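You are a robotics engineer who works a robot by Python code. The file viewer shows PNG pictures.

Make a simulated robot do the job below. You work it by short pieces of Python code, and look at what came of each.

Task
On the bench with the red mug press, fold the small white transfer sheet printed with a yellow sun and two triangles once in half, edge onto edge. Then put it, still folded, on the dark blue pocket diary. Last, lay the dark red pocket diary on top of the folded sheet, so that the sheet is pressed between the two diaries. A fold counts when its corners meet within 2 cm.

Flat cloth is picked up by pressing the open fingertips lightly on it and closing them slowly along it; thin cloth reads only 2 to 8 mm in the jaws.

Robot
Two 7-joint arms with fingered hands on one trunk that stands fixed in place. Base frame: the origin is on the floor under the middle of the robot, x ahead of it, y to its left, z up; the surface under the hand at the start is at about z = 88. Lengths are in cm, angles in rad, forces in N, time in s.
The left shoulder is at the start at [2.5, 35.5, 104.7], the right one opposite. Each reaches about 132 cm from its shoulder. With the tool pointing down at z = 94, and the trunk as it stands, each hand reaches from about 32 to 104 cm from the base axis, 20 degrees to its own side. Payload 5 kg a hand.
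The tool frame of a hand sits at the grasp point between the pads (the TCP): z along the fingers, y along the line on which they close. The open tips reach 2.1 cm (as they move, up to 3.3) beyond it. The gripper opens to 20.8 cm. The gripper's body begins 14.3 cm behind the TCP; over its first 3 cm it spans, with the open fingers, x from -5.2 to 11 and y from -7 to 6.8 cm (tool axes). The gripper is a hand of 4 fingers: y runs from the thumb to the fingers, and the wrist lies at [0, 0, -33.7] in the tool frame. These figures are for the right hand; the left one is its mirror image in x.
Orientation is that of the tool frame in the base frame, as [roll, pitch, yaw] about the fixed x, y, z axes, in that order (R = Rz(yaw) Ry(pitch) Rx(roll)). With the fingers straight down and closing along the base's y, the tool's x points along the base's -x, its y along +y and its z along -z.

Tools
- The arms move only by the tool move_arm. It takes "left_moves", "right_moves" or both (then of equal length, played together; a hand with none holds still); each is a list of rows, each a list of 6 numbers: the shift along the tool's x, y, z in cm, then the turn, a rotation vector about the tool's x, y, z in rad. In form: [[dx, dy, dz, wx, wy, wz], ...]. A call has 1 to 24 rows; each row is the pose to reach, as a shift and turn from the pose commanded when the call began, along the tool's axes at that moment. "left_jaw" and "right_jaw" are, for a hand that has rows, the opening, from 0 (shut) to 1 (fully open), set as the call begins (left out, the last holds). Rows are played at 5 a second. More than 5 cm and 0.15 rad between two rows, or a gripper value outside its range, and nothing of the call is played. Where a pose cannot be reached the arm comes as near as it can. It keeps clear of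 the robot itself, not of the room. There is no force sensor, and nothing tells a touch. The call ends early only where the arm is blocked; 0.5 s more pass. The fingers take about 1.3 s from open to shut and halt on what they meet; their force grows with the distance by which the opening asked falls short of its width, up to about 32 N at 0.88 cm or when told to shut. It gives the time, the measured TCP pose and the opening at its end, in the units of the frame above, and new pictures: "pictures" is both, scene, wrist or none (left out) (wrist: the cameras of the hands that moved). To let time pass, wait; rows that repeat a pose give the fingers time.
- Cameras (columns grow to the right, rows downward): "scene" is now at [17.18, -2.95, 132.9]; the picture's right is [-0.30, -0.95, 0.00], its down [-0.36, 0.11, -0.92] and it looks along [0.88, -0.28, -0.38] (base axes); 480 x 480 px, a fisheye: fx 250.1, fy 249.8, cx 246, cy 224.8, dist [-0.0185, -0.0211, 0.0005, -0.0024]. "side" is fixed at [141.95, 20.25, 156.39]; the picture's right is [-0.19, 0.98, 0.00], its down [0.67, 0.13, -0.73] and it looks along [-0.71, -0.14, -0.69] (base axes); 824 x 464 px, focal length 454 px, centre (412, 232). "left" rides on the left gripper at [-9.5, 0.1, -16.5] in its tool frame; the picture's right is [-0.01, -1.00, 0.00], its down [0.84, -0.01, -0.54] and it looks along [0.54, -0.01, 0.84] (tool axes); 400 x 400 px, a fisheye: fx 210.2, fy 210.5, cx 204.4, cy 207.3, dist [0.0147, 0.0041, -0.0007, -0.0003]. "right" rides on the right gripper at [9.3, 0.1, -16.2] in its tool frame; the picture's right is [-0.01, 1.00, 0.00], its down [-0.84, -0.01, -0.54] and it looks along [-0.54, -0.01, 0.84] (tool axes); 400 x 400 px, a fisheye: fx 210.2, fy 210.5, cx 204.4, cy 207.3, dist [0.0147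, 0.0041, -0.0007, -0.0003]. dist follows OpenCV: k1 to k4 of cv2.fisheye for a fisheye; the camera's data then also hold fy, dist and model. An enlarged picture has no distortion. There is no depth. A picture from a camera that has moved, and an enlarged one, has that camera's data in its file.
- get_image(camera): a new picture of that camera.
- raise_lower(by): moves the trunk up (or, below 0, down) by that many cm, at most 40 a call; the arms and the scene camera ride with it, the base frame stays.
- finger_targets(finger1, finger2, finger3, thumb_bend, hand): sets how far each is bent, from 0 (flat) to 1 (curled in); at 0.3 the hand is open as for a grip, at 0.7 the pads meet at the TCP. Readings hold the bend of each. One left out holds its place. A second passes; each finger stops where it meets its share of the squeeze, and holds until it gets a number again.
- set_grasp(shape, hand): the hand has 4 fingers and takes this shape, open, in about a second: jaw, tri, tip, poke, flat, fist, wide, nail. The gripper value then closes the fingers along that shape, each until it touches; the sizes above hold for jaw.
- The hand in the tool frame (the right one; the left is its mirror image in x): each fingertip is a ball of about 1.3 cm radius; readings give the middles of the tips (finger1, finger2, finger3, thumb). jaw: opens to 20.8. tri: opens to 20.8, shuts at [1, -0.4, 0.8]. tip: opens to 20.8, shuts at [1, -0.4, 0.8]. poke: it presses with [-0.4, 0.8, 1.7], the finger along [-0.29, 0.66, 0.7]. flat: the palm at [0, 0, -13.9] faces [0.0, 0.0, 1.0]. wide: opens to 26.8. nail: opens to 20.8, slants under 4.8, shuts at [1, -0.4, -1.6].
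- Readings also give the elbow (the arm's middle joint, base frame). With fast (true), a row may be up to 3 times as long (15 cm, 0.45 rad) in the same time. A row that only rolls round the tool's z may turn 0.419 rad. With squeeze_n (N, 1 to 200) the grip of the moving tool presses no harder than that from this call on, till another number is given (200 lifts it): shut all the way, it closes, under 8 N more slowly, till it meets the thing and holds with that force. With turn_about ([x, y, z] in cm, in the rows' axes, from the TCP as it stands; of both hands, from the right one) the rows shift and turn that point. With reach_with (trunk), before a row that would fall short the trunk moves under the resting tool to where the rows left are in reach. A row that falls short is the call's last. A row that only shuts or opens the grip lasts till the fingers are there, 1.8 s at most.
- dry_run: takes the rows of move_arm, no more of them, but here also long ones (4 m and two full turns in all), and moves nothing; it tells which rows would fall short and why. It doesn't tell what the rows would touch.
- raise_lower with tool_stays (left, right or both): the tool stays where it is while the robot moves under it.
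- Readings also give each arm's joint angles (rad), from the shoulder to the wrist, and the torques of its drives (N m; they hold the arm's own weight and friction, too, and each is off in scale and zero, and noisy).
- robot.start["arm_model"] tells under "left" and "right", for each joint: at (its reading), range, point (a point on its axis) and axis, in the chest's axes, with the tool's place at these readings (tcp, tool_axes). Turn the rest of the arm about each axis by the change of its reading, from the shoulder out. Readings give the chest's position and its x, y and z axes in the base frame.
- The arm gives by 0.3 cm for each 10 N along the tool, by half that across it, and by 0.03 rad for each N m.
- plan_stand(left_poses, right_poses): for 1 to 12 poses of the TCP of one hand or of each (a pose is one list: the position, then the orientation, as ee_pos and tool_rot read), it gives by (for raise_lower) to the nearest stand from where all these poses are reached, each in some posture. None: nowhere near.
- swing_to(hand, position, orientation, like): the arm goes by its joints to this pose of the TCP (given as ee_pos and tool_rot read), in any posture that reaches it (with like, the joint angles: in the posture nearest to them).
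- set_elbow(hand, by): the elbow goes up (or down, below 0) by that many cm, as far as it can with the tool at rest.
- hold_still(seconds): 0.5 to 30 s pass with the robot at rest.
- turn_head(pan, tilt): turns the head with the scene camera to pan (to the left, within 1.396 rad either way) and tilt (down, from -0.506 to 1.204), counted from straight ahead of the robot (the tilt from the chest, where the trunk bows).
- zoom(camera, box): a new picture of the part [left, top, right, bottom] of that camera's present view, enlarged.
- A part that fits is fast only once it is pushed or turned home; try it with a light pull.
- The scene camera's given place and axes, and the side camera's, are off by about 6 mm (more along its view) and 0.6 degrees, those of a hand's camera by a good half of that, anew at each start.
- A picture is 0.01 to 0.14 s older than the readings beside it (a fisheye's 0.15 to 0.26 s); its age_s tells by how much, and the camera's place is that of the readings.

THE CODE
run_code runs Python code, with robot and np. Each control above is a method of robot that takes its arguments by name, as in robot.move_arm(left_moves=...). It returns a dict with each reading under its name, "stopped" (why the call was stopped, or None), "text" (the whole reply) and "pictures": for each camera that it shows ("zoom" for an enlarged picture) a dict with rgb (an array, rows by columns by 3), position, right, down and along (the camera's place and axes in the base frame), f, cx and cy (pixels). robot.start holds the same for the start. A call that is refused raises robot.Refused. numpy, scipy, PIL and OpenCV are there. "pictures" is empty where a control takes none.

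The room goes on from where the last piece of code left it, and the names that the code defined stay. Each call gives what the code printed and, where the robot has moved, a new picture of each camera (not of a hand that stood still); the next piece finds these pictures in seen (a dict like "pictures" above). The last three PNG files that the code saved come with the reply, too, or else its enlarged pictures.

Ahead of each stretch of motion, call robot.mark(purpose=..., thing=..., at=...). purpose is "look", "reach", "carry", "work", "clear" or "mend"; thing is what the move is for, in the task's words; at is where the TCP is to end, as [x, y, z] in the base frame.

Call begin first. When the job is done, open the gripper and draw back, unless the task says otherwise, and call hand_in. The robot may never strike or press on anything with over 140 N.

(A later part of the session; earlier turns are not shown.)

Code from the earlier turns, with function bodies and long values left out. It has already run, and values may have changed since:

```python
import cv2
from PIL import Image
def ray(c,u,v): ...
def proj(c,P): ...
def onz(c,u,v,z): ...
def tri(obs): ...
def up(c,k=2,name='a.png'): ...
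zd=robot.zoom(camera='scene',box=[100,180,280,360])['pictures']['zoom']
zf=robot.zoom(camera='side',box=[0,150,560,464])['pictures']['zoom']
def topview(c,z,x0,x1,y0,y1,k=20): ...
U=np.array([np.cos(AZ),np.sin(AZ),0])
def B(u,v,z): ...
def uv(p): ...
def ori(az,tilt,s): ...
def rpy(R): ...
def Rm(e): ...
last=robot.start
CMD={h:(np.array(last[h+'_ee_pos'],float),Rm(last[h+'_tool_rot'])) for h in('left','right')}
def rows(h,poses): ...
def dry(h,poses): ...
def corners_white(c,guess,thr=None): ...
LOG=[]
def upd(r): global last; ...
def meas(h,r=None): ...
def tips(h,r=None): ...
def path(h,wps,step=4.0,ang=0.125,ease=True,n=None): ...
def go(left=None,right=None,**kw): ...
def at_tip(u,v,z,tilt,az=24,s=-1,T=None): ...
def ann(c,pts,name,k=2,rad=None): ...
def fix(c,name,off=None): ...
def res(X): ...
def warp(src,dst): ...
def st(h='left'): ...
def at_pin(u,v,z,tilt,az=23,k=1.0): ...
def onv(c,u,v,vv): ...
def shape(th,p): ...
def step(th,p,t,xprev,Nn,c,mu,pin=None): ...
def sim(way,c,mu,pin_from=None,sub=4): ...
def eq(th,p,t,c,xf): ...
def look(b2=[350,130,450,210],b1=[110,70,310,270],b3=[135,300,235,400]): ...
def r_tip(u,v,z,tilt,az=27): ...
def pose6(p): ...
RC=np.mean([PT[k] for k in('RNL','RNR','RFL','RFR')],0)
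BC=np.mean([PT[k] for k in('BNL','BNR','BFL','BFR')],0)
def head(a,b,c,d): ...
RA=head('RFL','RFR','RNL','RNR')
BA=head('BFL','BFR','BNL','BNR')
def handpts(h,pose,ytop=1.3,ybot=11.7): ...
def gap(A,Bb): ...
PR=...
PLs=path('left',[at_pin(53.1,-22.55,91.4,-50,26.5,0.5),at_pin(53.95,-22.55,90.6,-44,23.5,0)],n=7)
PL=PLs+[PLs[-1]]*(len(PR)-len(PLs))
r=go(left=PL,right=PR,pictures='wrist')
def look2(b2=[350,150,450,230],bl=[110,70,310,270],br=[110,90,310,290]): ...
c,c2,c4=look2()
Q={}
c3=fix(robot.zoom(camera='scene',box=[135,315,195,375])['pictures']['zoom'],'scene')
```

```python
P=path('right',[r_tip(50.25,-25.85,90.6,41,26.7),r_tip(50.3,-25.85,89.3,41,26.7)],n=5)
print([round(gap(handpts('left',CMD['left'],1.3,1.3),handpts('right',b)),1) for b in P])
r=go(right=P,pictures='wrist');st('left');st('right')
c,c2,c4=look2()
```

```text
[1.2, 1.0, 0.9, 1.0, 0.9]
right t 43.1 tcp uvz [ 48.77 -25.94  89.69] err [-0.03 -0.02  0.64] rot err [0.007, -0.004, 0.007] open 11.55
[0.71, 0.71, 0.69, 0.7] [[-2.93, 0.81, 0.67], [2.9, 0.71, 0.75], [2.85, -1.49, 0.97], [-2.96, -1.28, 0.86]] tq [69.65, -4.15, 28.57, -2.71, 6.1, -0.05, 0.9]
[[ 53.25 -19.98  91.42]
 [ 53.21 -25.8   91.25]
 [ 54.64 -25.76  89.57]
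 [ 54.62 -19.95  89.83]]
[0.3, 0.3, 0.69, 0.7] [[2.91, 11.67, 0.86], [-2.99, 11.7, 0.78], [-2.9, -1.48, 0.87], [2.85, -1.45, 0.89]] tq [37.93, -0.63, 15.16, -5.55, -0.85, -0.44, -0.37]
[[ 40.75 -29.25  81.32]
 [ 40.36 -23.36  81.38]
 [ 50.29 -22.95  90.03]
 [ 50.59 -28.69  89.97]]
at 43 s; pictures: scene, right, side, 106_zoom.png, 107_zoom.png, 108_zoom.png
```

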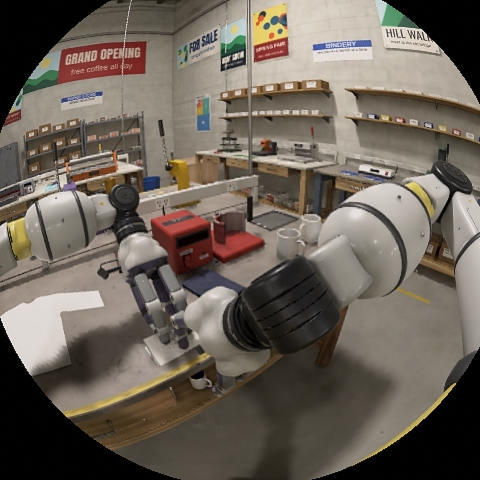

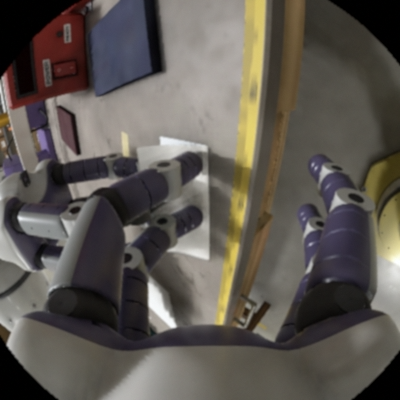

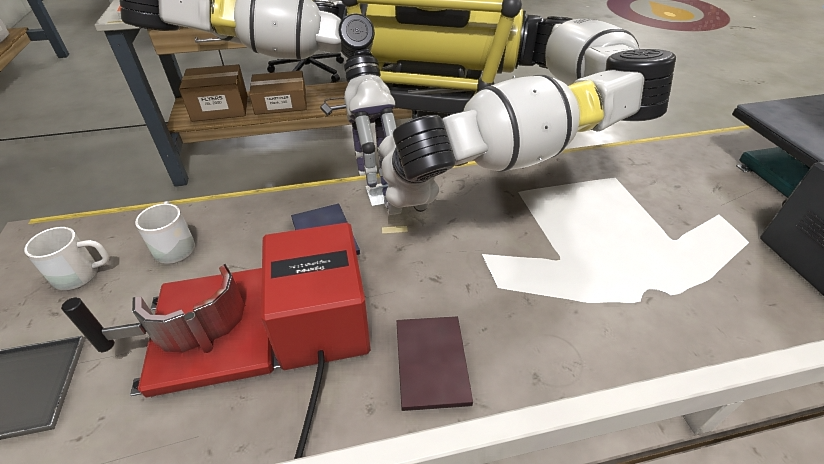

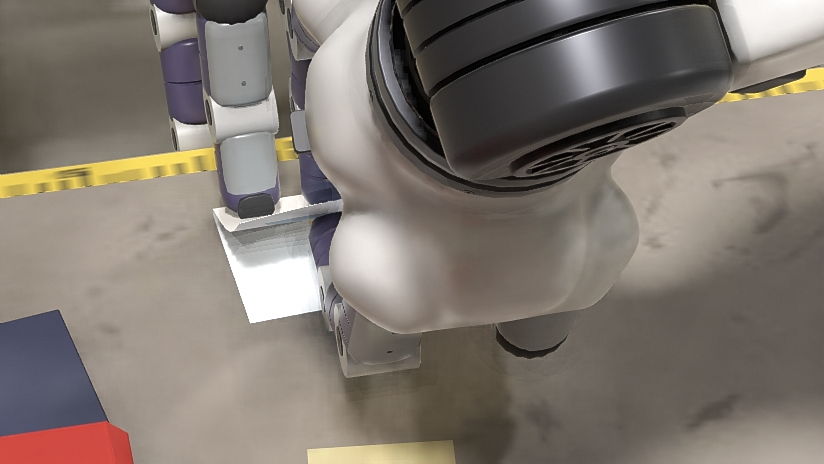

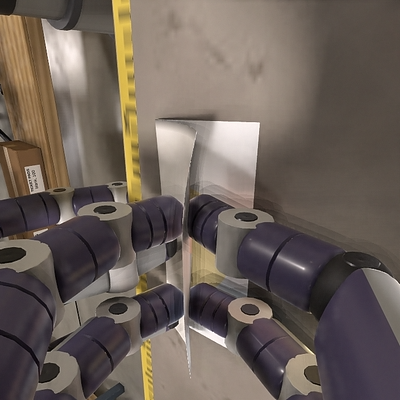

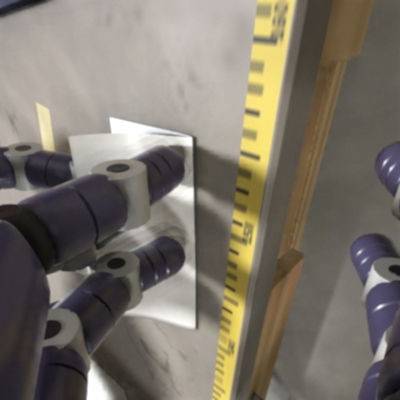

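```python
p0,R0=CMD['left']
P=[(p0+B(*d),R0) for d in [(0,0,0.3),(0.1,0,0.55),(0.6,0,0.8),(1.4,0,1.1),(2.4,0.1,1.5),(3.6,0.2,2.1),(5,0.5,3.2),(6.5,1,4.8),(7.5,1.6,6.5),(8,2,7.5)]]
robot.mark(purpose='clear',thing='top edge of the folded transfer sheet',at=[float(x) for x in P[-1][0]])
r=go(left=P,left_jaw=0.065,pictures='wrist');st('left');st('right')
c,c2,c4=look2(bl=[130,100,290,260])
```

```text
left t 45.6 tcp uvz [ 62.31 -20.88  98.94] err [-0.06  0.    0.04] rot err [0.001, 0.002, -0.0] open 1.29
[0.67, 0.67, 0.67, 0.67] [[-2.83, 1.85, 0.82], [2.82, 1.93, 0.85], [2.89, -2.07, 0.76], [-2.95, -1.91, 0.79]] tq [68.62, -4.16, 20.98, -3.15, 4.14, 0.15, 0.86]
[[ 60.44 -18.04  99.64]
 [ 60.31 -23.68  99.67]
 [ 63.25 -23.78  96.95]
 [ 63.16 -17.93  97.05]]
[0.3, 0.3, 0.69, 0.7] [[2.91, 11.67, 0.86], [-2.99, 11.7, 0.78], [-2.96, -1.44, 0.92], [2.98, -1.36, 0.82]] tq [42.17, 1.46, 18.92, -5.74, -2.12, -0.12, -0.42]
[[ 40.82 -29.29  80.76]
 [ 40.42 -23.4   80.81]
 [ 50.41 -22.9   89.34]
 [ 50.61 -28.84  89.35]]
at 46 s; pictures: scene, right, left, side, 111_zoom.png, 112_zoom.png, 113_zoom.png
```

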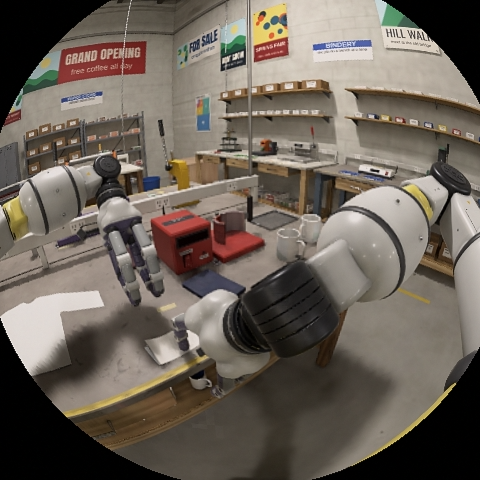

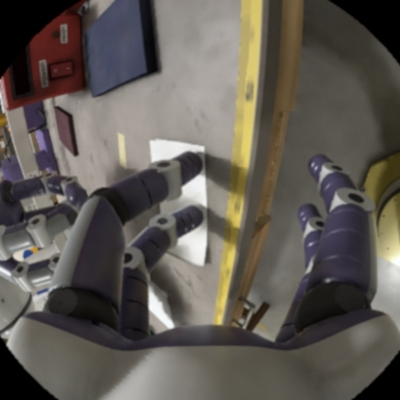

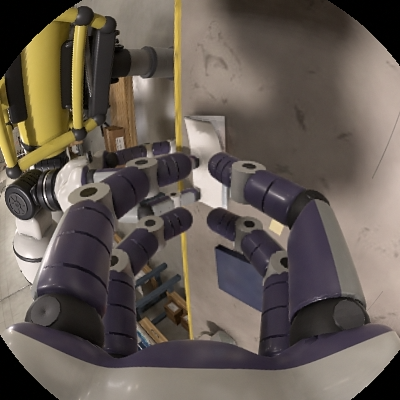

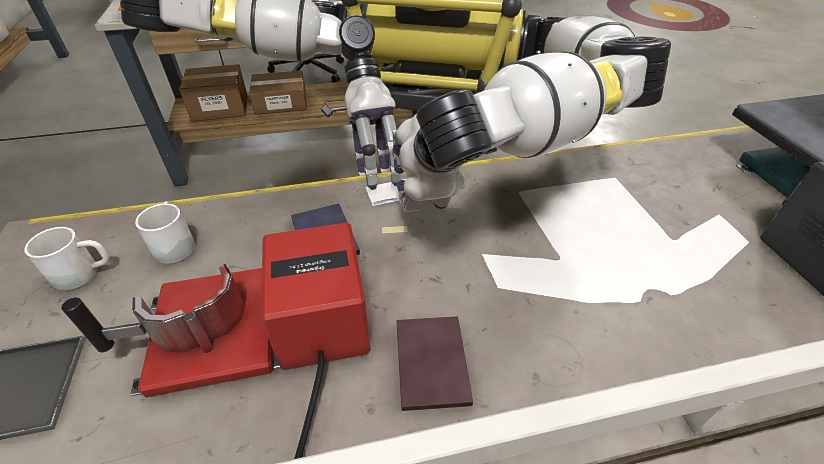

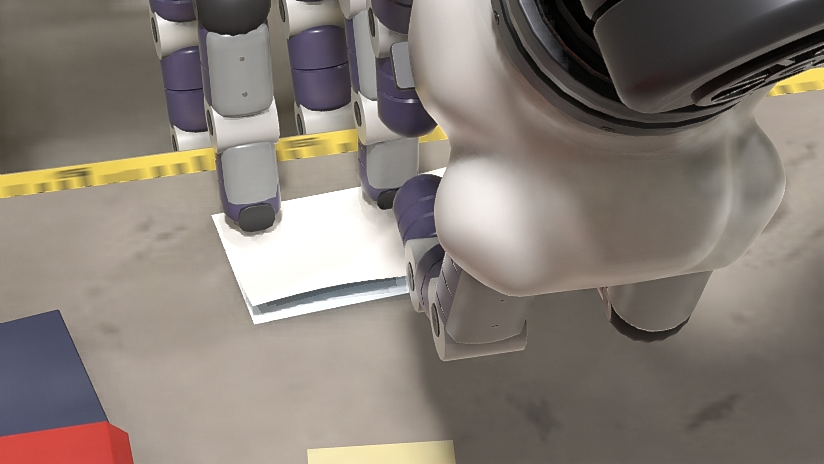

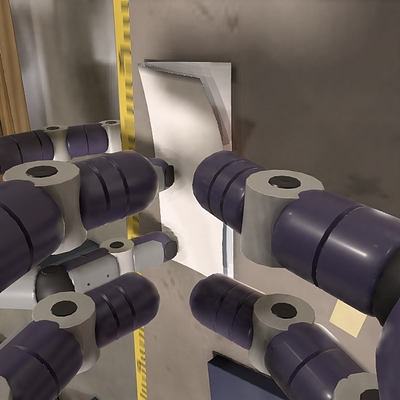

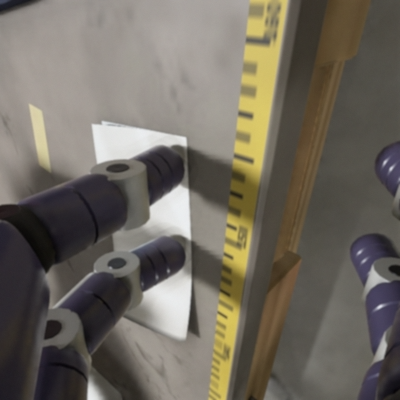

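```python
c3=fix(robot.zoom(camera='scene',box=[135,318,195,378])['pictures']['zoom'],'scene')
c2=fix(robot.zoom(camera='left',box=[170,100,250,180])['pictures']['zoom'],'left')
c4b=fix(robot.zoom(camera='right',box=[135,195,225,285])['pictures']['zoom'],'right')
for k,o in dict(NR=[(c4,92,125),(c,252,305)],FR=[(c4,102,122),(c,255,324)],foldR=[(c4,187,137),(c,212,215)]).items():
    p,e=tri(o);Q[k]=uv(p);print(k,uv(p),e)
```

```text
NR [ 56.98 -29.73  89.06] [0.17, 0.17]
FR [ 57.12 -29.7   88.17] [0.16, 0.16]
foldR [ 49.74 -30.39  88.18] [0.1, 0.1]
at 46 s; pictures: 115_zoom.png, 116_zoom.png, 117_zoom.png
```

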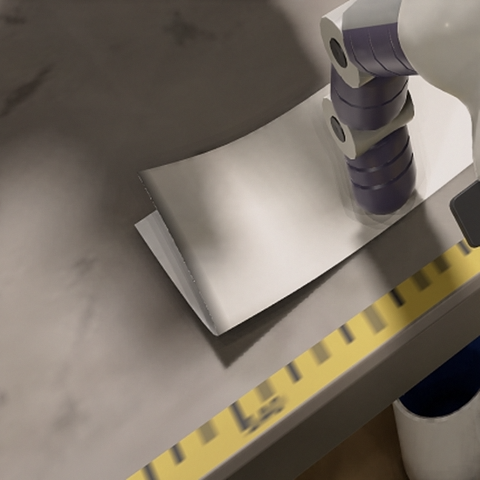

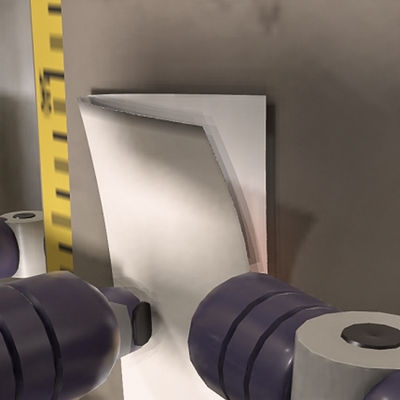

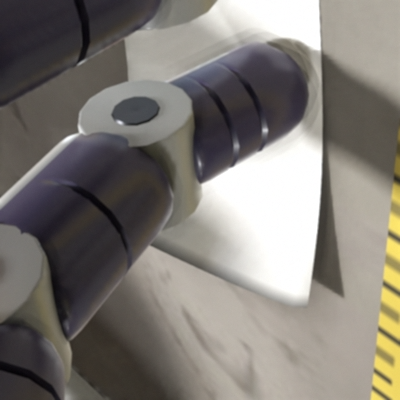

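```python
for k,o in dict(NL=[(c2,204,127),(c3,137,173)],FL=[(c2,266,96),(c3,134,224)],foldL=[(c2,79,98),(c3,217,335),(c4b,307,304)]).items():
    p,e=tri(o);Q[k]=uv(p);print(k,uv(p),e)
print(last['right_joint angles'],last['chest position'],[ (r['clock'],r['chest position']) for r in LOG[-5:]])
```

```text
NL [ 56.03 -15.5   90.74] [0.01, 0.01]
FL [ 56.16 -14.94  88.22] [0.02, 0.02]
foldL [ 48.76 -15.59  89.09] [0.11, 0.08, 0.15]
[2.002, 0.565, -1.695, 2.445, -1.998, 1.279, 1.541] [0.45, -0.04, 104.98] [(36.0, [0.51, 0.03, 104.7]), (37.5, [0.52, 0.05, 104.7]), (41.8, [0.52, 0.04, 104.72]), (43.1, [0.44, -0.03, 104.99]), (45.6, [0.45, -0.04, 104.98])]
at 46 s; pictures: none, as the robot has not moved
```

```python
robot.mark(purpose='work',thing='crease the left half of the fold in the transfer sheet',at=[float(x) for x in r_tip(50,-20.05,89.3,41)[0]])
P=path('right',[r_tip(50.3,-25.5,91.0,41,27),r_tip(50.15,-22.8,91.7,41,27),r_tip(50.0,-20.1,91.4,41,27)],n=6)
print([round(gap(handpts('left',CMD['left'],2,2),handpts('right',b)),1) for b in P])
r=go(right=P,pictures='wrist');st('right')
c,c2,c4=look2(bl=[130,100,290,260],br=[110,90,290,270])
```

```text
[8.4, 8.2, 8.2, 8.0, 8.0, 8.1]
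right t 47.3 tcp uvz [ 48.67 -20.28  90.99] err [ 0.17 -0.1  -0.16] rot err [-0.002, 0.001, 0.002] open 11.48
[0.3, 0.3, 0.7, 0.7] [[2.91, 11.67, 0.86], [-2.99, 11.7, 0.78], [-2.93, -1.35, 0.86], [3.0, -1.38, 0.9]] tq [42.98, 3.3, 21.1, -8.81, -3.11, -0.01, -0.36]
[[ 40.58 -23.64  82.7 ]
 [ 40.19 -17.75  82.74]
 [ 50.09 -17.27  91.22]
 [ 50.46 -23.19  91.22]]
at 48 s; pictures: scene, right, side, 119_zoom.png, 120_zoom.png, 121_zoom.png
```

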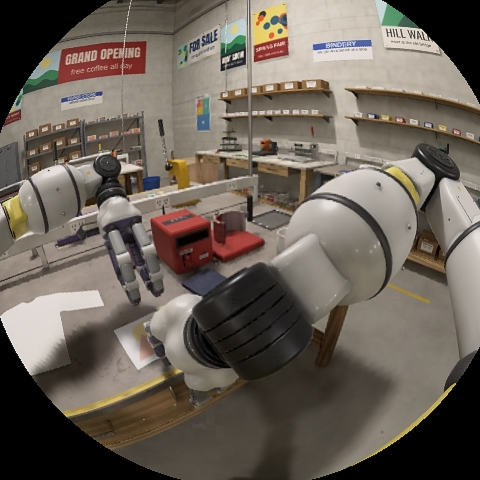

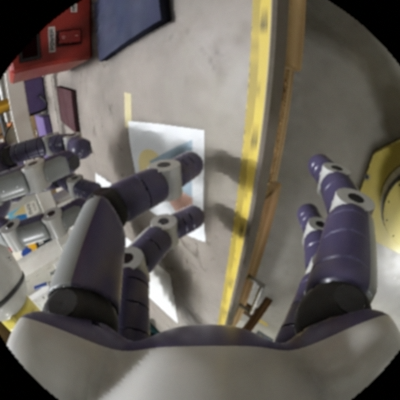

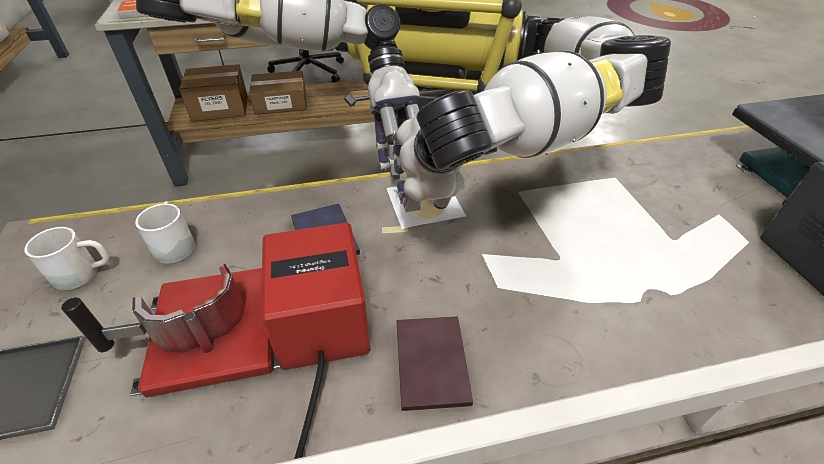

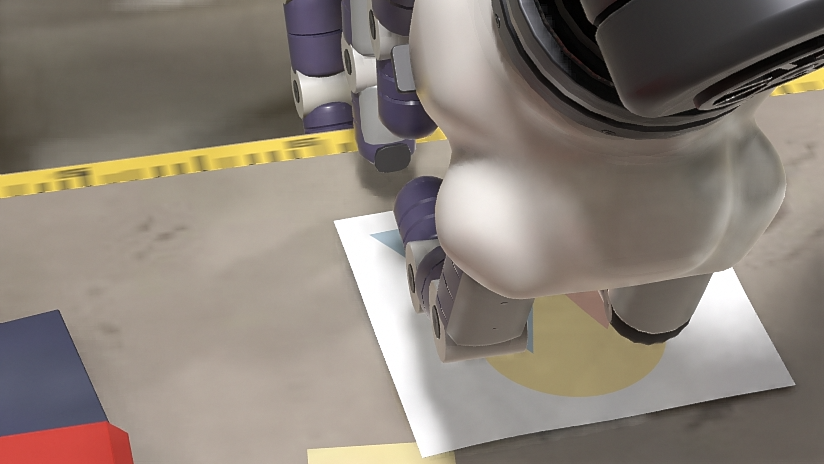

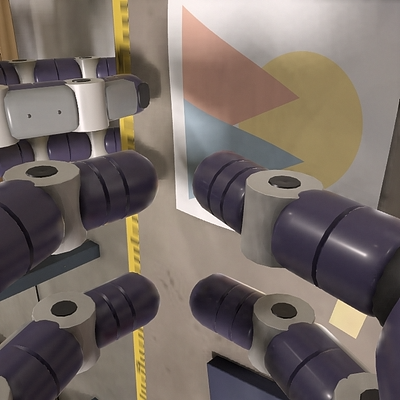

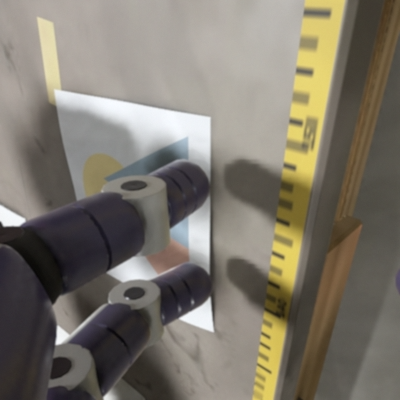

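```python
c3=fix(robot.zoom(camera='scene',box=[105,300,185,380])['pictures']['zoom'],'scene')
c2=fix(robot.zoom(camera='left',box=[170,30,330,210])['pictures']['zoom'],'left')
c=fix(robot.zoom(camera='side',box=[380,175,475,235])['pictures']['zoom'],'side')
```

```text
at 48 s; pictures: 123_zoom.png, 124_zoom.png, 125_zoom.png
```

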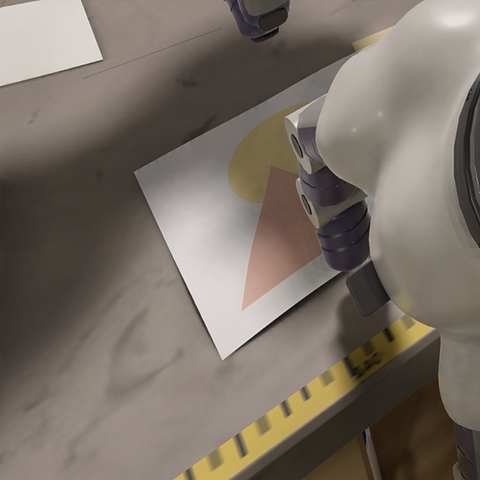

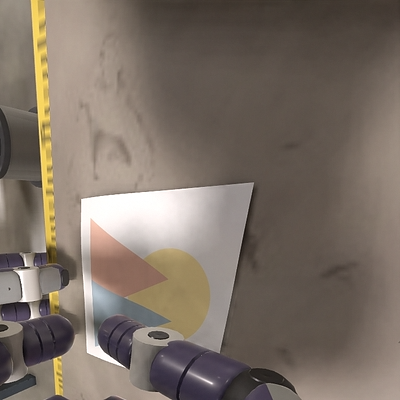

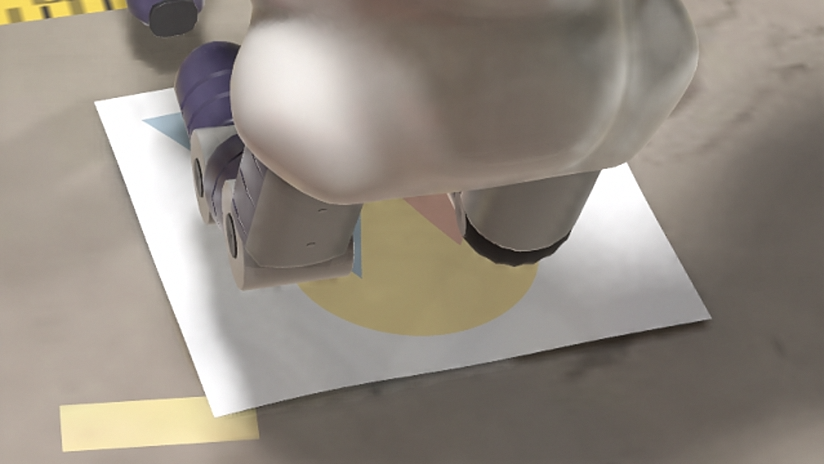

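```python
Q={}
for k,o in dict(NL=[(c3,222,359),(c2,81,198)],FL=[(c3,134,172),(c2,254,182),(c,711,319)],NR=[(c,94,101),(c2,86,354),(c4,211,116)],FR=[(c,216,416),(c4,55,90)]).items():
    p,e=tri(o);Q[k]=uv(p);print(k,uv(p),e)
SC=np.mean(list(Q.values()),0);d=Q['FL']+Q['FR']-Q['NL']-Q['NR'];d2=Q['NL']+Q['FL']-Q['NR']-Q['FR']
print('centre',SC,'heading',np.degrees(np.arctan2(d[1],d[0])),np.degrees(np.arctan2(-d2[0],d2[1])))
# switch and mug
f_zd=fix(zd,'scene');f_zf=fix(zf,'side')
def onu(c,u,v,uu):
    o,d=ray(c,u,v);return o+d*(uu-o@U)/(d@U)
for a,b in [((487,255),(517,111)),((655,205),(387,127))]: print('press top front',uv(tri([(f_zd,a[0]/2,a[1]/2),(f_zf,*b)])[0]))
print('press bottom front',uv(onz(f_zd,512/2,430/2,88.5)),uv(onz(f_zd,664/2,366/2,88.5)))
print('switch',[uv(onu(f_zd,p[0]/2,p[1]/2,77.6)) for p in[(540,347),(568,340),(548,396),(575,389)]])
print('mug rim',[uv(onz(f_zf,*p,97.8)) for p in[(199,107),(265,95),(230,82),(236,121)]])
for off in(0,2,3,4,5,6,8):
    a=np.radians(RA);p=RC-off*np.array([np.cos(a),np.sin(a),0]);p[2]=90.3
    print(off,robot.plan_stand(left_poses=[pose6((p,ori(RA,0,-1)))])['text'])
zq=robot.zoom(camera='right',box=[20,0,190,130])
```

```text
NL [ 50.85 -10.69  87.99] [0.07, 0.07]
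FL [65.76 -9.88 88.24] [0.09, 0.2, 0.19]
NR [ 51.47 -25.6   88.19] [0.11, 0.28, 0.26]
FR [ 66.29 -24.67  88.18] [0.16, 0.16]
centre [ 58.59 -17.71  88.15] heading 3.341618722055374 2.1984408311984476
press top front [ 78.46 -36.62 102.87]
press top front [ 78.29 -51.14 102.94]
press bottom front [ 78.19 -36.99  88.5 ] [ 78.17 -50.8   88.5 ]
switch [array([ 77.6 , -39.75,  94.84]), array([ 77.6 , -42.06,  94.55]), array([ 77.6 , -39.92,  90.52]), array([ 77.6 , -42.21,  90.17])]
mug rim [array([ 63.22, -76.37,  97.8 ]), array([ 62.58, -68.32,  97.8 ]), array([ 58.7 , -73.34,  97.8 ]), array([ 67.1 , -71.21,  97.8 ])]
0 by: None
2 by: None
3 by: None
4 by: None
5 by: None
6 by: None
8 by: None
at 48 s; pictures: scene, side, 133_zoom.png
```

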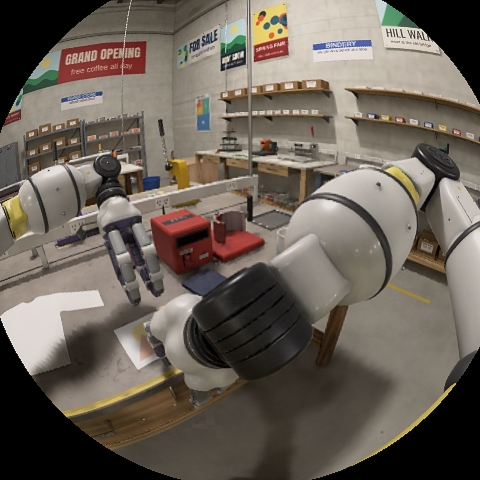

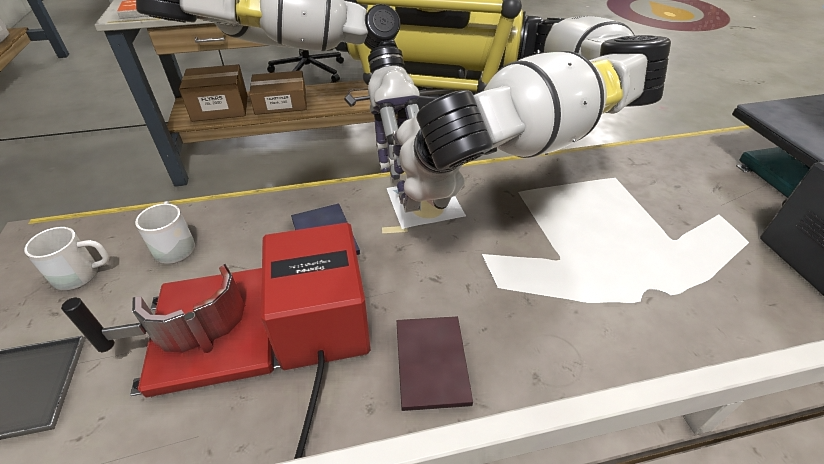

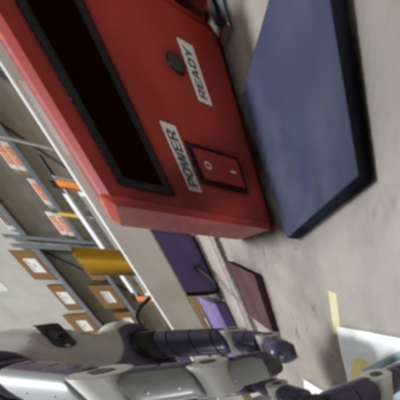

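```python
a=np.radians(RA);RD=np.array([np.cos(a),np.sin(a),0]);RN=np.array([-np.sin(a),np.cos(a),0])
for off in(0,4,6,8,10,12,15):
    p=RC-off*RD;p[2]=90.6
    print(off,dry('left',[(B(75,-18,104),ori(RA,0,-1)),(p,ori(RA,0,-1))])['text'].split('\n')[0],'|',robot.plan_stand(left_poses=[pose6((p,ori(RA,0,-1)))])['text'])
for t in(10,20,30):
    p=RC.copy();p[2]=90.6
    print('tilt',t,dry('left',[(B(75,-18,104),ori(RA,0,-1)),(p,ori(RA,t,-1))])['text'].split('\n')[0])
```

```text
0 left hand would fall short: row 2 (row 2: the arm is stretched; short by 6.4 cm and 0.0 rad; no clear posture reaches the last pose from here; it does with the tool turned by [0.14, -0.506, 0.0] rad about the base axes; with reach_with the robot looks for a place from which the rows are in reach) | by: None
4 left hand would fall short: row 2 (row 2: joint 4 at its end (1 is at the shoulder); short by 1.7 cm and 0.0 rad; the last pose is in reach with the trunk moved by 10.0 cm; with reach_with the robot looks for a place from which the rows are in reach) | by: None
6 every row is in reach | by: None
8 every row is in reach | by: None
10 every row is in reach | by: 10.0
12 every row is in reach | by: 10.0
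15 every row is in reach | by: 10.0
tilt 10 every row is in reach
tilt 20 every row is in reach
tilt 30 every row is in reach
at 48 s; pictures: scene, side
```

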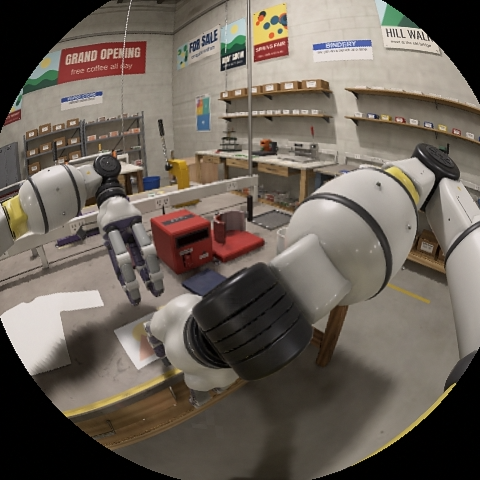

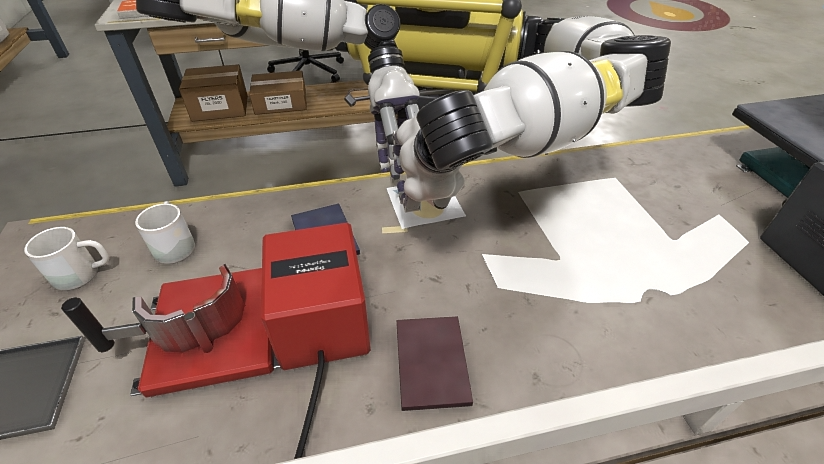

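```python
SH=24+2.7
RS=ori(SH+90,0,1)
PR=path('right',[(B(46.8,-20.3,96.5),ori(27,37,-1)),(B(50,-20,101),ori(0,20,-1)),(B(57,-18.2,97.5),ori(-50,3,-1)),(B(58.5,-17.7,92.6),RS)],step=3.5,ang=0.13)
PLs=path('left',[(B(70,-14,104),ori(22,-28,-1)),(B(84,-2,103),ori(RA,8,-1))],n=12)
PL=PLs+[PLs[-1]]*(len(PR)-len(PLs))
print(len(PR),[round(gap(handpts('left',a,1.3,1.3),handpts('right',b,3.7,3.7)),1) for a,b in zip(PL,PR)])
print([uv(p).round(1).tolist() for p,R in PR[:6]])
print(robot.dry_run(left_moves=rows('left',PL),right_moves=rows('right',PR))['text'])
# later poses of the right hand at the blue diary
b=np.radians(BA);BD=np.array([np.cos(b),np.sin(b),0]);BN=np.array([-np.sin(b),np.cos(b),0])
for t in(40,45):
    pe=BC-6.4*BN;pe[2]=91.2
    print(t,dry('right',PR[5::4]+[PR[-1],(B(60,-22,104),RS),(pe+[0,0,8],ori(BA+90,t,1)),(pe,ori(BA+90,t,1))])['text'])
```

```text
17 [8.1, 10.3, 12.3, 12.9, 13.2, 13.9, 14.4, 15.8, 17.4, 19.2, 18.3, 16.3, 14.6, 13.3, 12.8, 13.0, 12.7]
[[47.9, -20.2, 92.7], [47.0, -20.3, 95.4], [46.9, -20.3, 97.4], [47.4, -20.3, 98.8], [48.2, -20.2, 100.0], [49.2, -20.1, 100.8]]
every row is in reach
left fingertips at the last pose, as now bent (base frame): [[75.0, 34.6, 102.0], [76.5, 28.9, 101.9], [80.3, 30.0, 102.6], [78.7, 35.6, 102.5]]
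right fingertips at the last pose, as now bent (base frame): [[52.9, 16.8, 91.7], [58.0, 19.4, 91.7], [63.9, 7.8, 91.6], [58.7, 5.2, 91.6]]
40 every row is in reach
right fingertips at the last pose, as now bent (base frame): [[72.4, -10.5, 98.1], [77.2, -7.3, 98.1], [82.7, -15.6, 89.6], [77.7, -18.8, 89.6]]
45 every row is in reach
right fingertips at the last pose, as now bent (base frame): [[72.7, -11.0, 98.9], [77.5, -7.8, 98.9], [82.6, -15.5, 89.6], [77.7, -18.7, 89.6]]
at 48 s; pictures: scene, side
```

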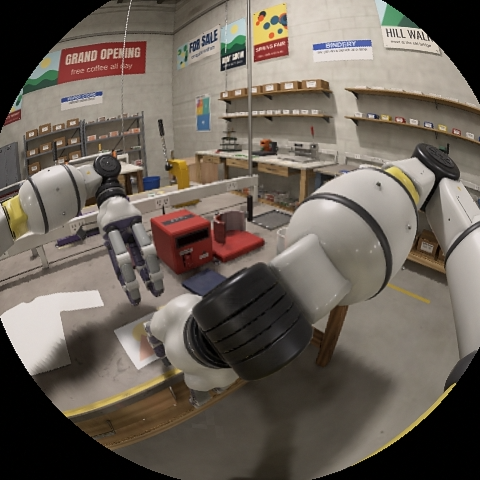

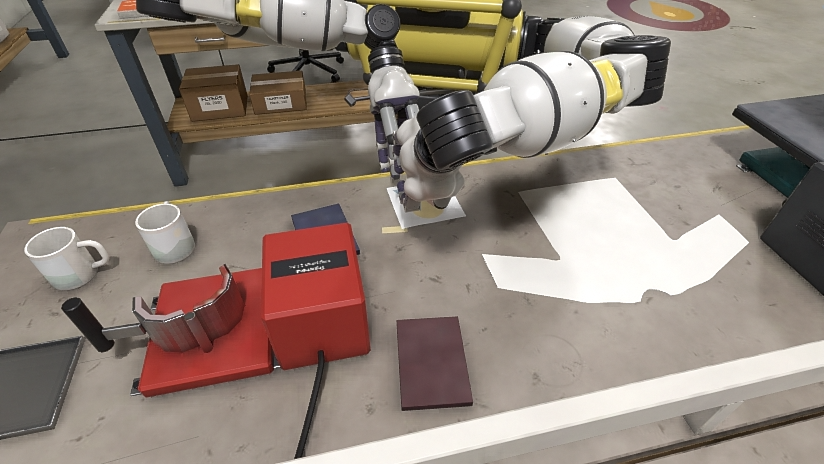

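```python
robot.mark(purpose='mend',thing='small white transfer sheet that sprang open: reach to pinch it up along its middle line',at=[float(x) for x in B(58.5,-17.7,90.5)])
r=go(left=PL,right=PR,left_jaw=0.0,right_jaw=0.23,pictures='wrist');st('right');st('left')
c=fix(robot.zoom(camera='side',box=[375,165,475,235])['pictures']['zoom'],'side')
c4=fix(robot.zoom(camera='right',box=[115,100,295,280])['pictures']['zoom'],'right')
ann(c4,[B(*t) for t in tips('right')],'a.png',2,1.3);ann(c,[B(*t) for t in tips('right')],'b.png',1,1.3)
```

```text
left t 51.5 tcp uvz [ 83.94  -2.1  103.08] err [-0.06 -0.1   0.08] rot err [-0.003, -0.001, -0.001] open 0.0
right t 51.5 tcp uvz [ 58.66 -17.64  92.66] err [0.16 0.06 0.06] rot err [-0.002, -0.002, -0.003] open 4.74
[0.61, 0.61, 0.61, 0.61] [[2.83, 3.62, 0.9], [-2.91, 3.73, 0.86], [-2.9, -3.57, 0.77], [2.85, -3.68, 0.83]] tq [55.52, 11.28, 23.7, -9.85, -0.08, -0.13, -0.59]
[[ 55.67 -14.15  91.75]
 [ 61.4  -13.79  91.79]
 [ 61.71 -21.08  91.9 ]
 [ 55.97 -21.45  91.84]]
[0.71, 0.71, 0.71, 0.7] [[-2.91, 1.06, 0.77], [2.91, 0.99, 0.81], [2.93, -1.01, 0.79], [-2.95, -0.93, 0.74]] tq [59.76, -13.17, 23.07, -7.59, 0.15, -0.96, 0.95]
[[ 83.45   0.91 102.16]
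 [ 82.65  -4.85 102.15]
 [ 84.6   -5.17 102.45]
 [ 85.4    0.66 102.47]]
at 51 s; pictures: scene, right, left, side, a.png, b.png
```

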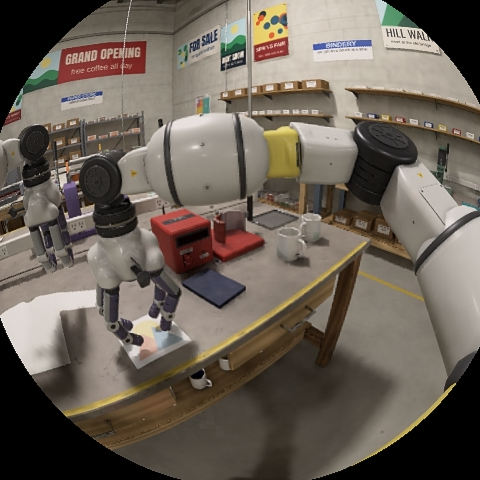

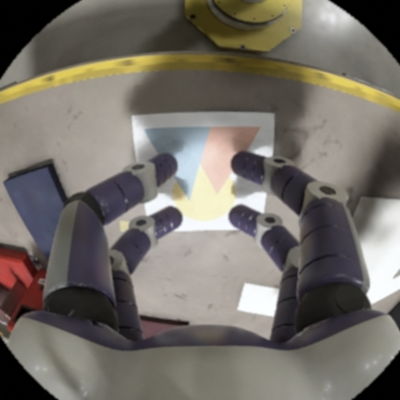

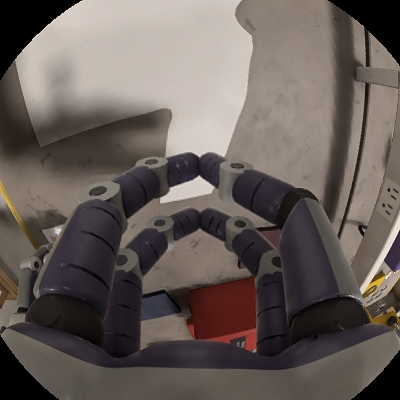

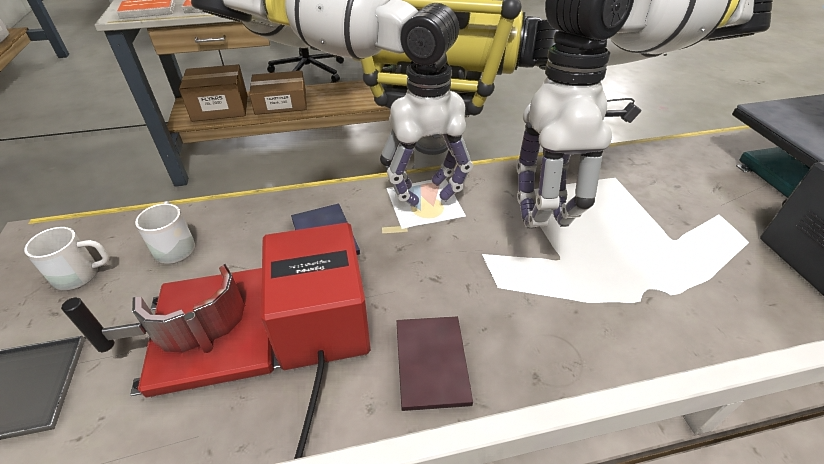

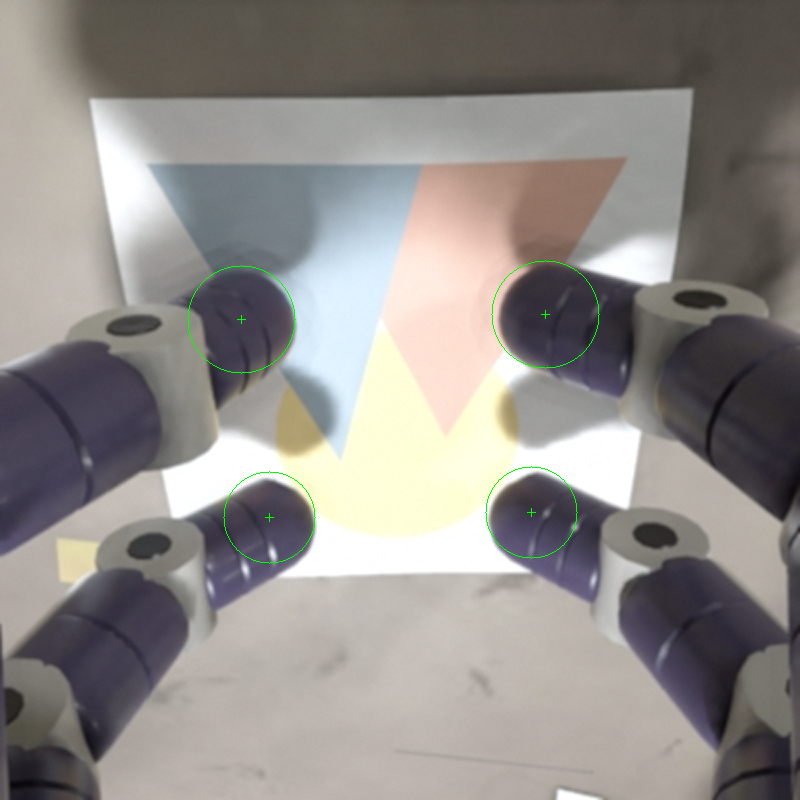

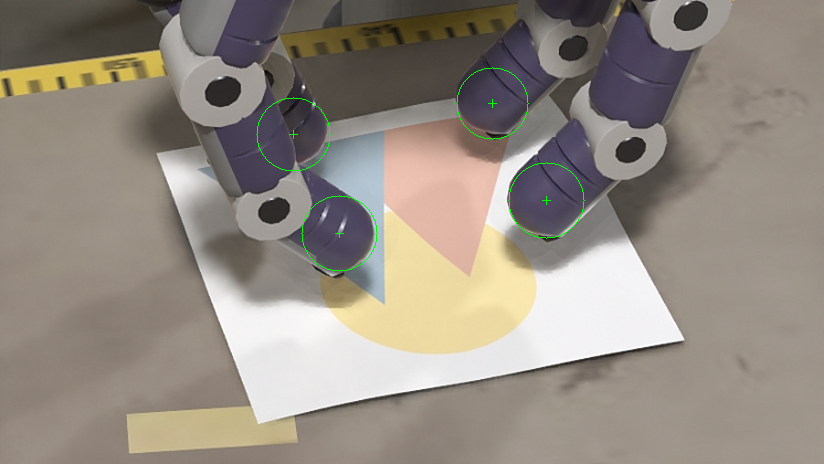

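```python
q=dict(NR=uv(tri([(c4,45,49.5),(c,157,153)])[0]),NL=uv(onz(c4,346.5,44.5,88.2)),FL=uv(onz(c,684,341,88.25)),FR=uv(onz(c,258,424,88.2)))
print(q,np.mean(list(q.values()),0))
tq_free=np.array(last['right_joint torques'])
P=[(B(58.45,-17.78,z),RS) for z in(92.0,91.2,90.6,90.25,90.05)]
r=go(right=P,pictures='wrist');st('right');print(np.array(last['right_joint torques'])-tq_free,last['chest position'])
c=fix(robot.zoom(camera='side',box=[375,165,475,235])['pictures']['zoom'],'side')
```

```text
{'NR': array([ 51.68, -25.51,  88.41]), 'NL': array([ 51.07, -10.55,  88.2 ]), 'FL': array([65.57, -9.9 , 88.25]), 'FR': array([ 66.4 , -24.93,  88.2 ])} [ 58.68 -17.72  88.27]
right t 52.7 tcp uvz [ 58.65 -17.79  90.27] err [ 0.2  -0.01  0.22] rot err [0.004, 0.001, -0.0] open 4.8
[0.61, 0.61, 0.61, 0.61] [[2.89, 3.59, 0.77], [-2.89, 3.6, 0.81], [-2.9, -3.57, 0.77], [2.95, -3.62, 0.83]] tq [51.71, 8.91, 20.62, -7.88, -0.27, -0.18, -0.28]
[[ 55.6  -14.34  89.51]
 [ 61.37 -14.06  89.48]
 [ 61.72 -21.22  89.49]
 [ 55.88 -21.55  89.42]]
[-3.81 -2.37 -3.08  1.97 -0.19 -0.05  0.31] [0.43, -0.04, 104.63]
at 53 s; pictures: scene, right, side, 162_zoom.png
```

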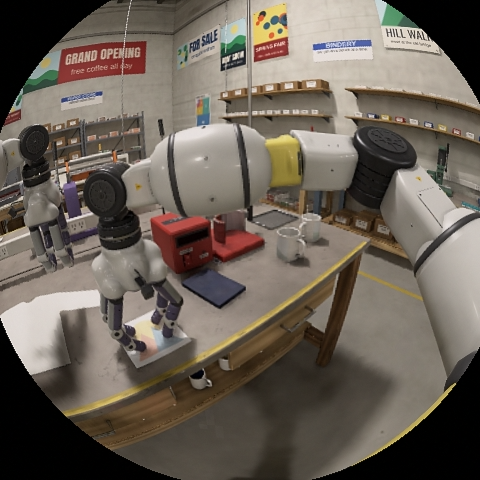

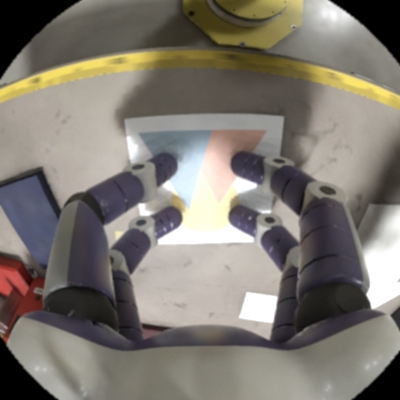

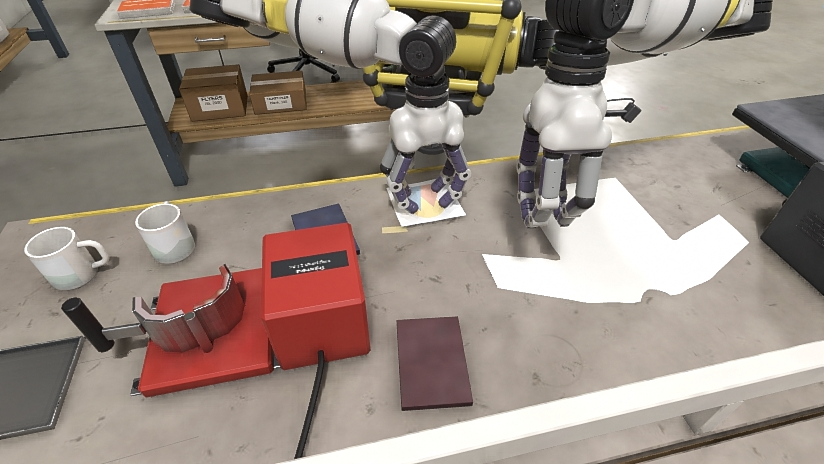

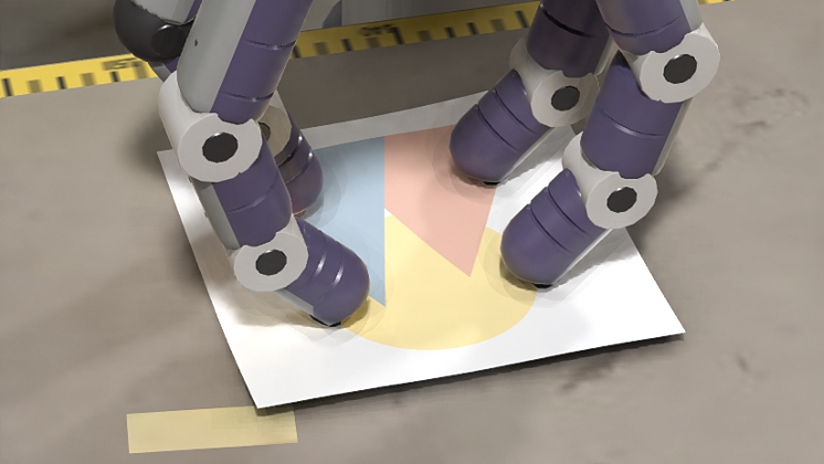

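```python
robot.mark(purpose='work',thing='fold the small white transfer sheet along its middle line by pinching it up',at=[float(x) for x in CMD['right'][0]])
r=go(right=[CMD['right']],right_jaw=0.14,squeeze_n=7.5,pictures='wrist');st('right');print(np.array(last['right_joint torques'])-tq_free)
c=fix(robot.zoom(camera='side',box=[375,165,475,235])['pictures']['zoom'],'side')
c3=fix(robot.zoom(camera='scene',box=[105,290,200,385])['pictures']['zoom'],'scene')
```

```text
right t 53.5 tcp uvz [ 58.67 -17.77  90.32] err [0.22 0.01 0.27] rot err [0.003, -0.001, -0.003] open 3.4
[0.62, 0.64, 0.63, 0.64] [[2.94, 3.43, 0.97], [-2.91, 2.86, 0.93], [-2.93, -2.93, 0.9], [2.92, -3.14, 0.87]] tq [51.41, 8.62, 20.78, -8.02, -0.22, 0.18, -0.38]
[[ 55.58 -14.47  89.35]
 [ 61.45 -14.78  89.4 ]
 [ 61.72 -20.56  89.42]
 [ 55.89 -21.03  89.44]]
[-4.11 -2.66 -2.92  1.83 -0.14  0.31  0.21]
at 54 s; pictures: scene, right, side, 165_zoom.png, 166_zoom.png
```

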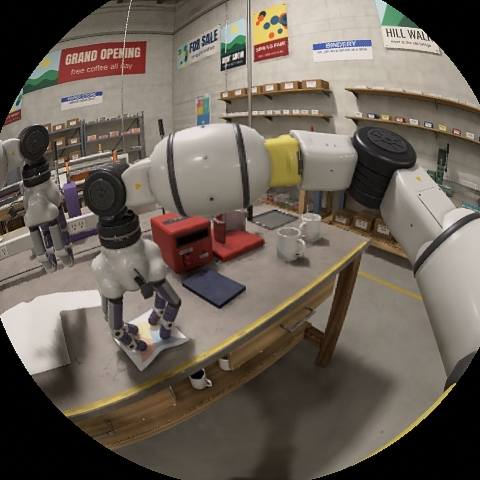

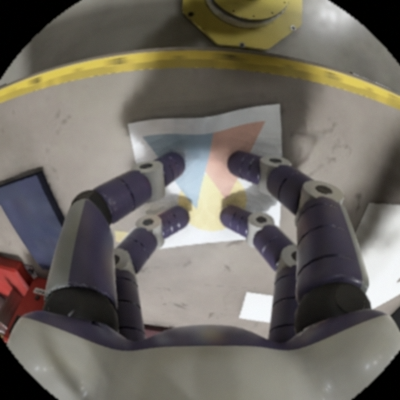

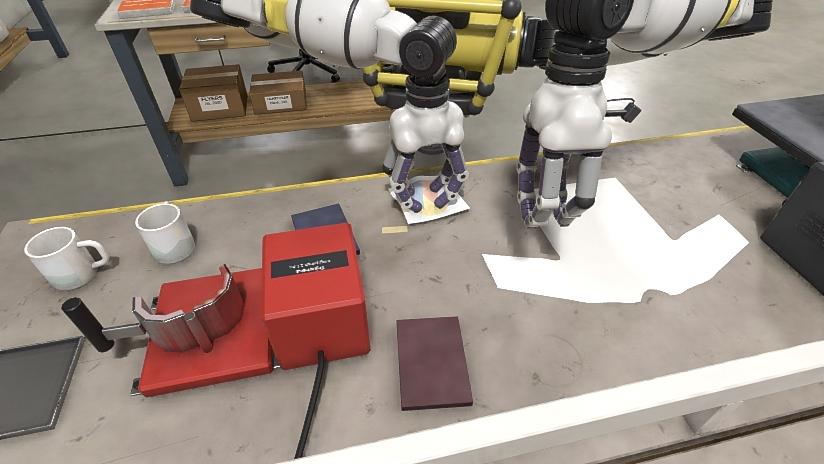

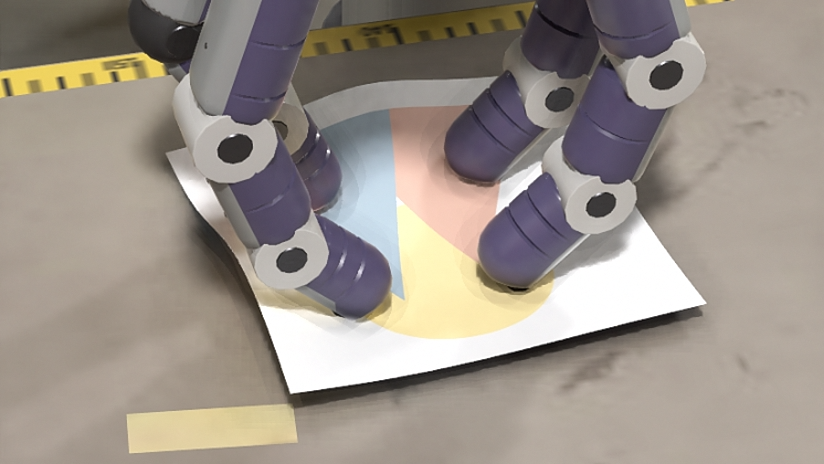

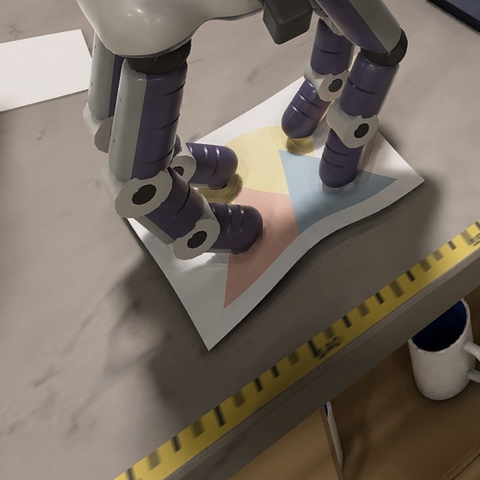

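```python
c4=fix(robot.zoom(camera='right',box=[115,90,295,270])['pictures']['zoom'],'right')
Image.fromarray(cv2.resize(c4['rgb'],None,fx=2,fy=2,interpolation=cv2.INTER_CUBIC)).save('a.png')
k=c['rgb'].shape;print(k)
for nm,o in dict(NR=[(c,166,153),(c3,424,180)],sunT=[(c,403,299),(c3,279,149)]).items():
    p,e=tri(o);print(nm,uv(p),e)
print('NL',uv(onz(c3,208,350,88.3)),'FL',uv(onz(c,706,304,88.7)),'FR',uv(onz(c,290,393,88.7)))
```

```text
(464, 824, 3)
NR [ 51.79 -25.27  88.49] [0.04, 0.04]
sunT [ 61.39 -18.74  88.3 ] [0.01, 0.01]
NL [ 50.01 -10.82  88.3 ] FL [64.37 -8.77 88.7 ] FR [ 65.68 -23.68  88.7 ]
at 55 s; pictures: a.png
```

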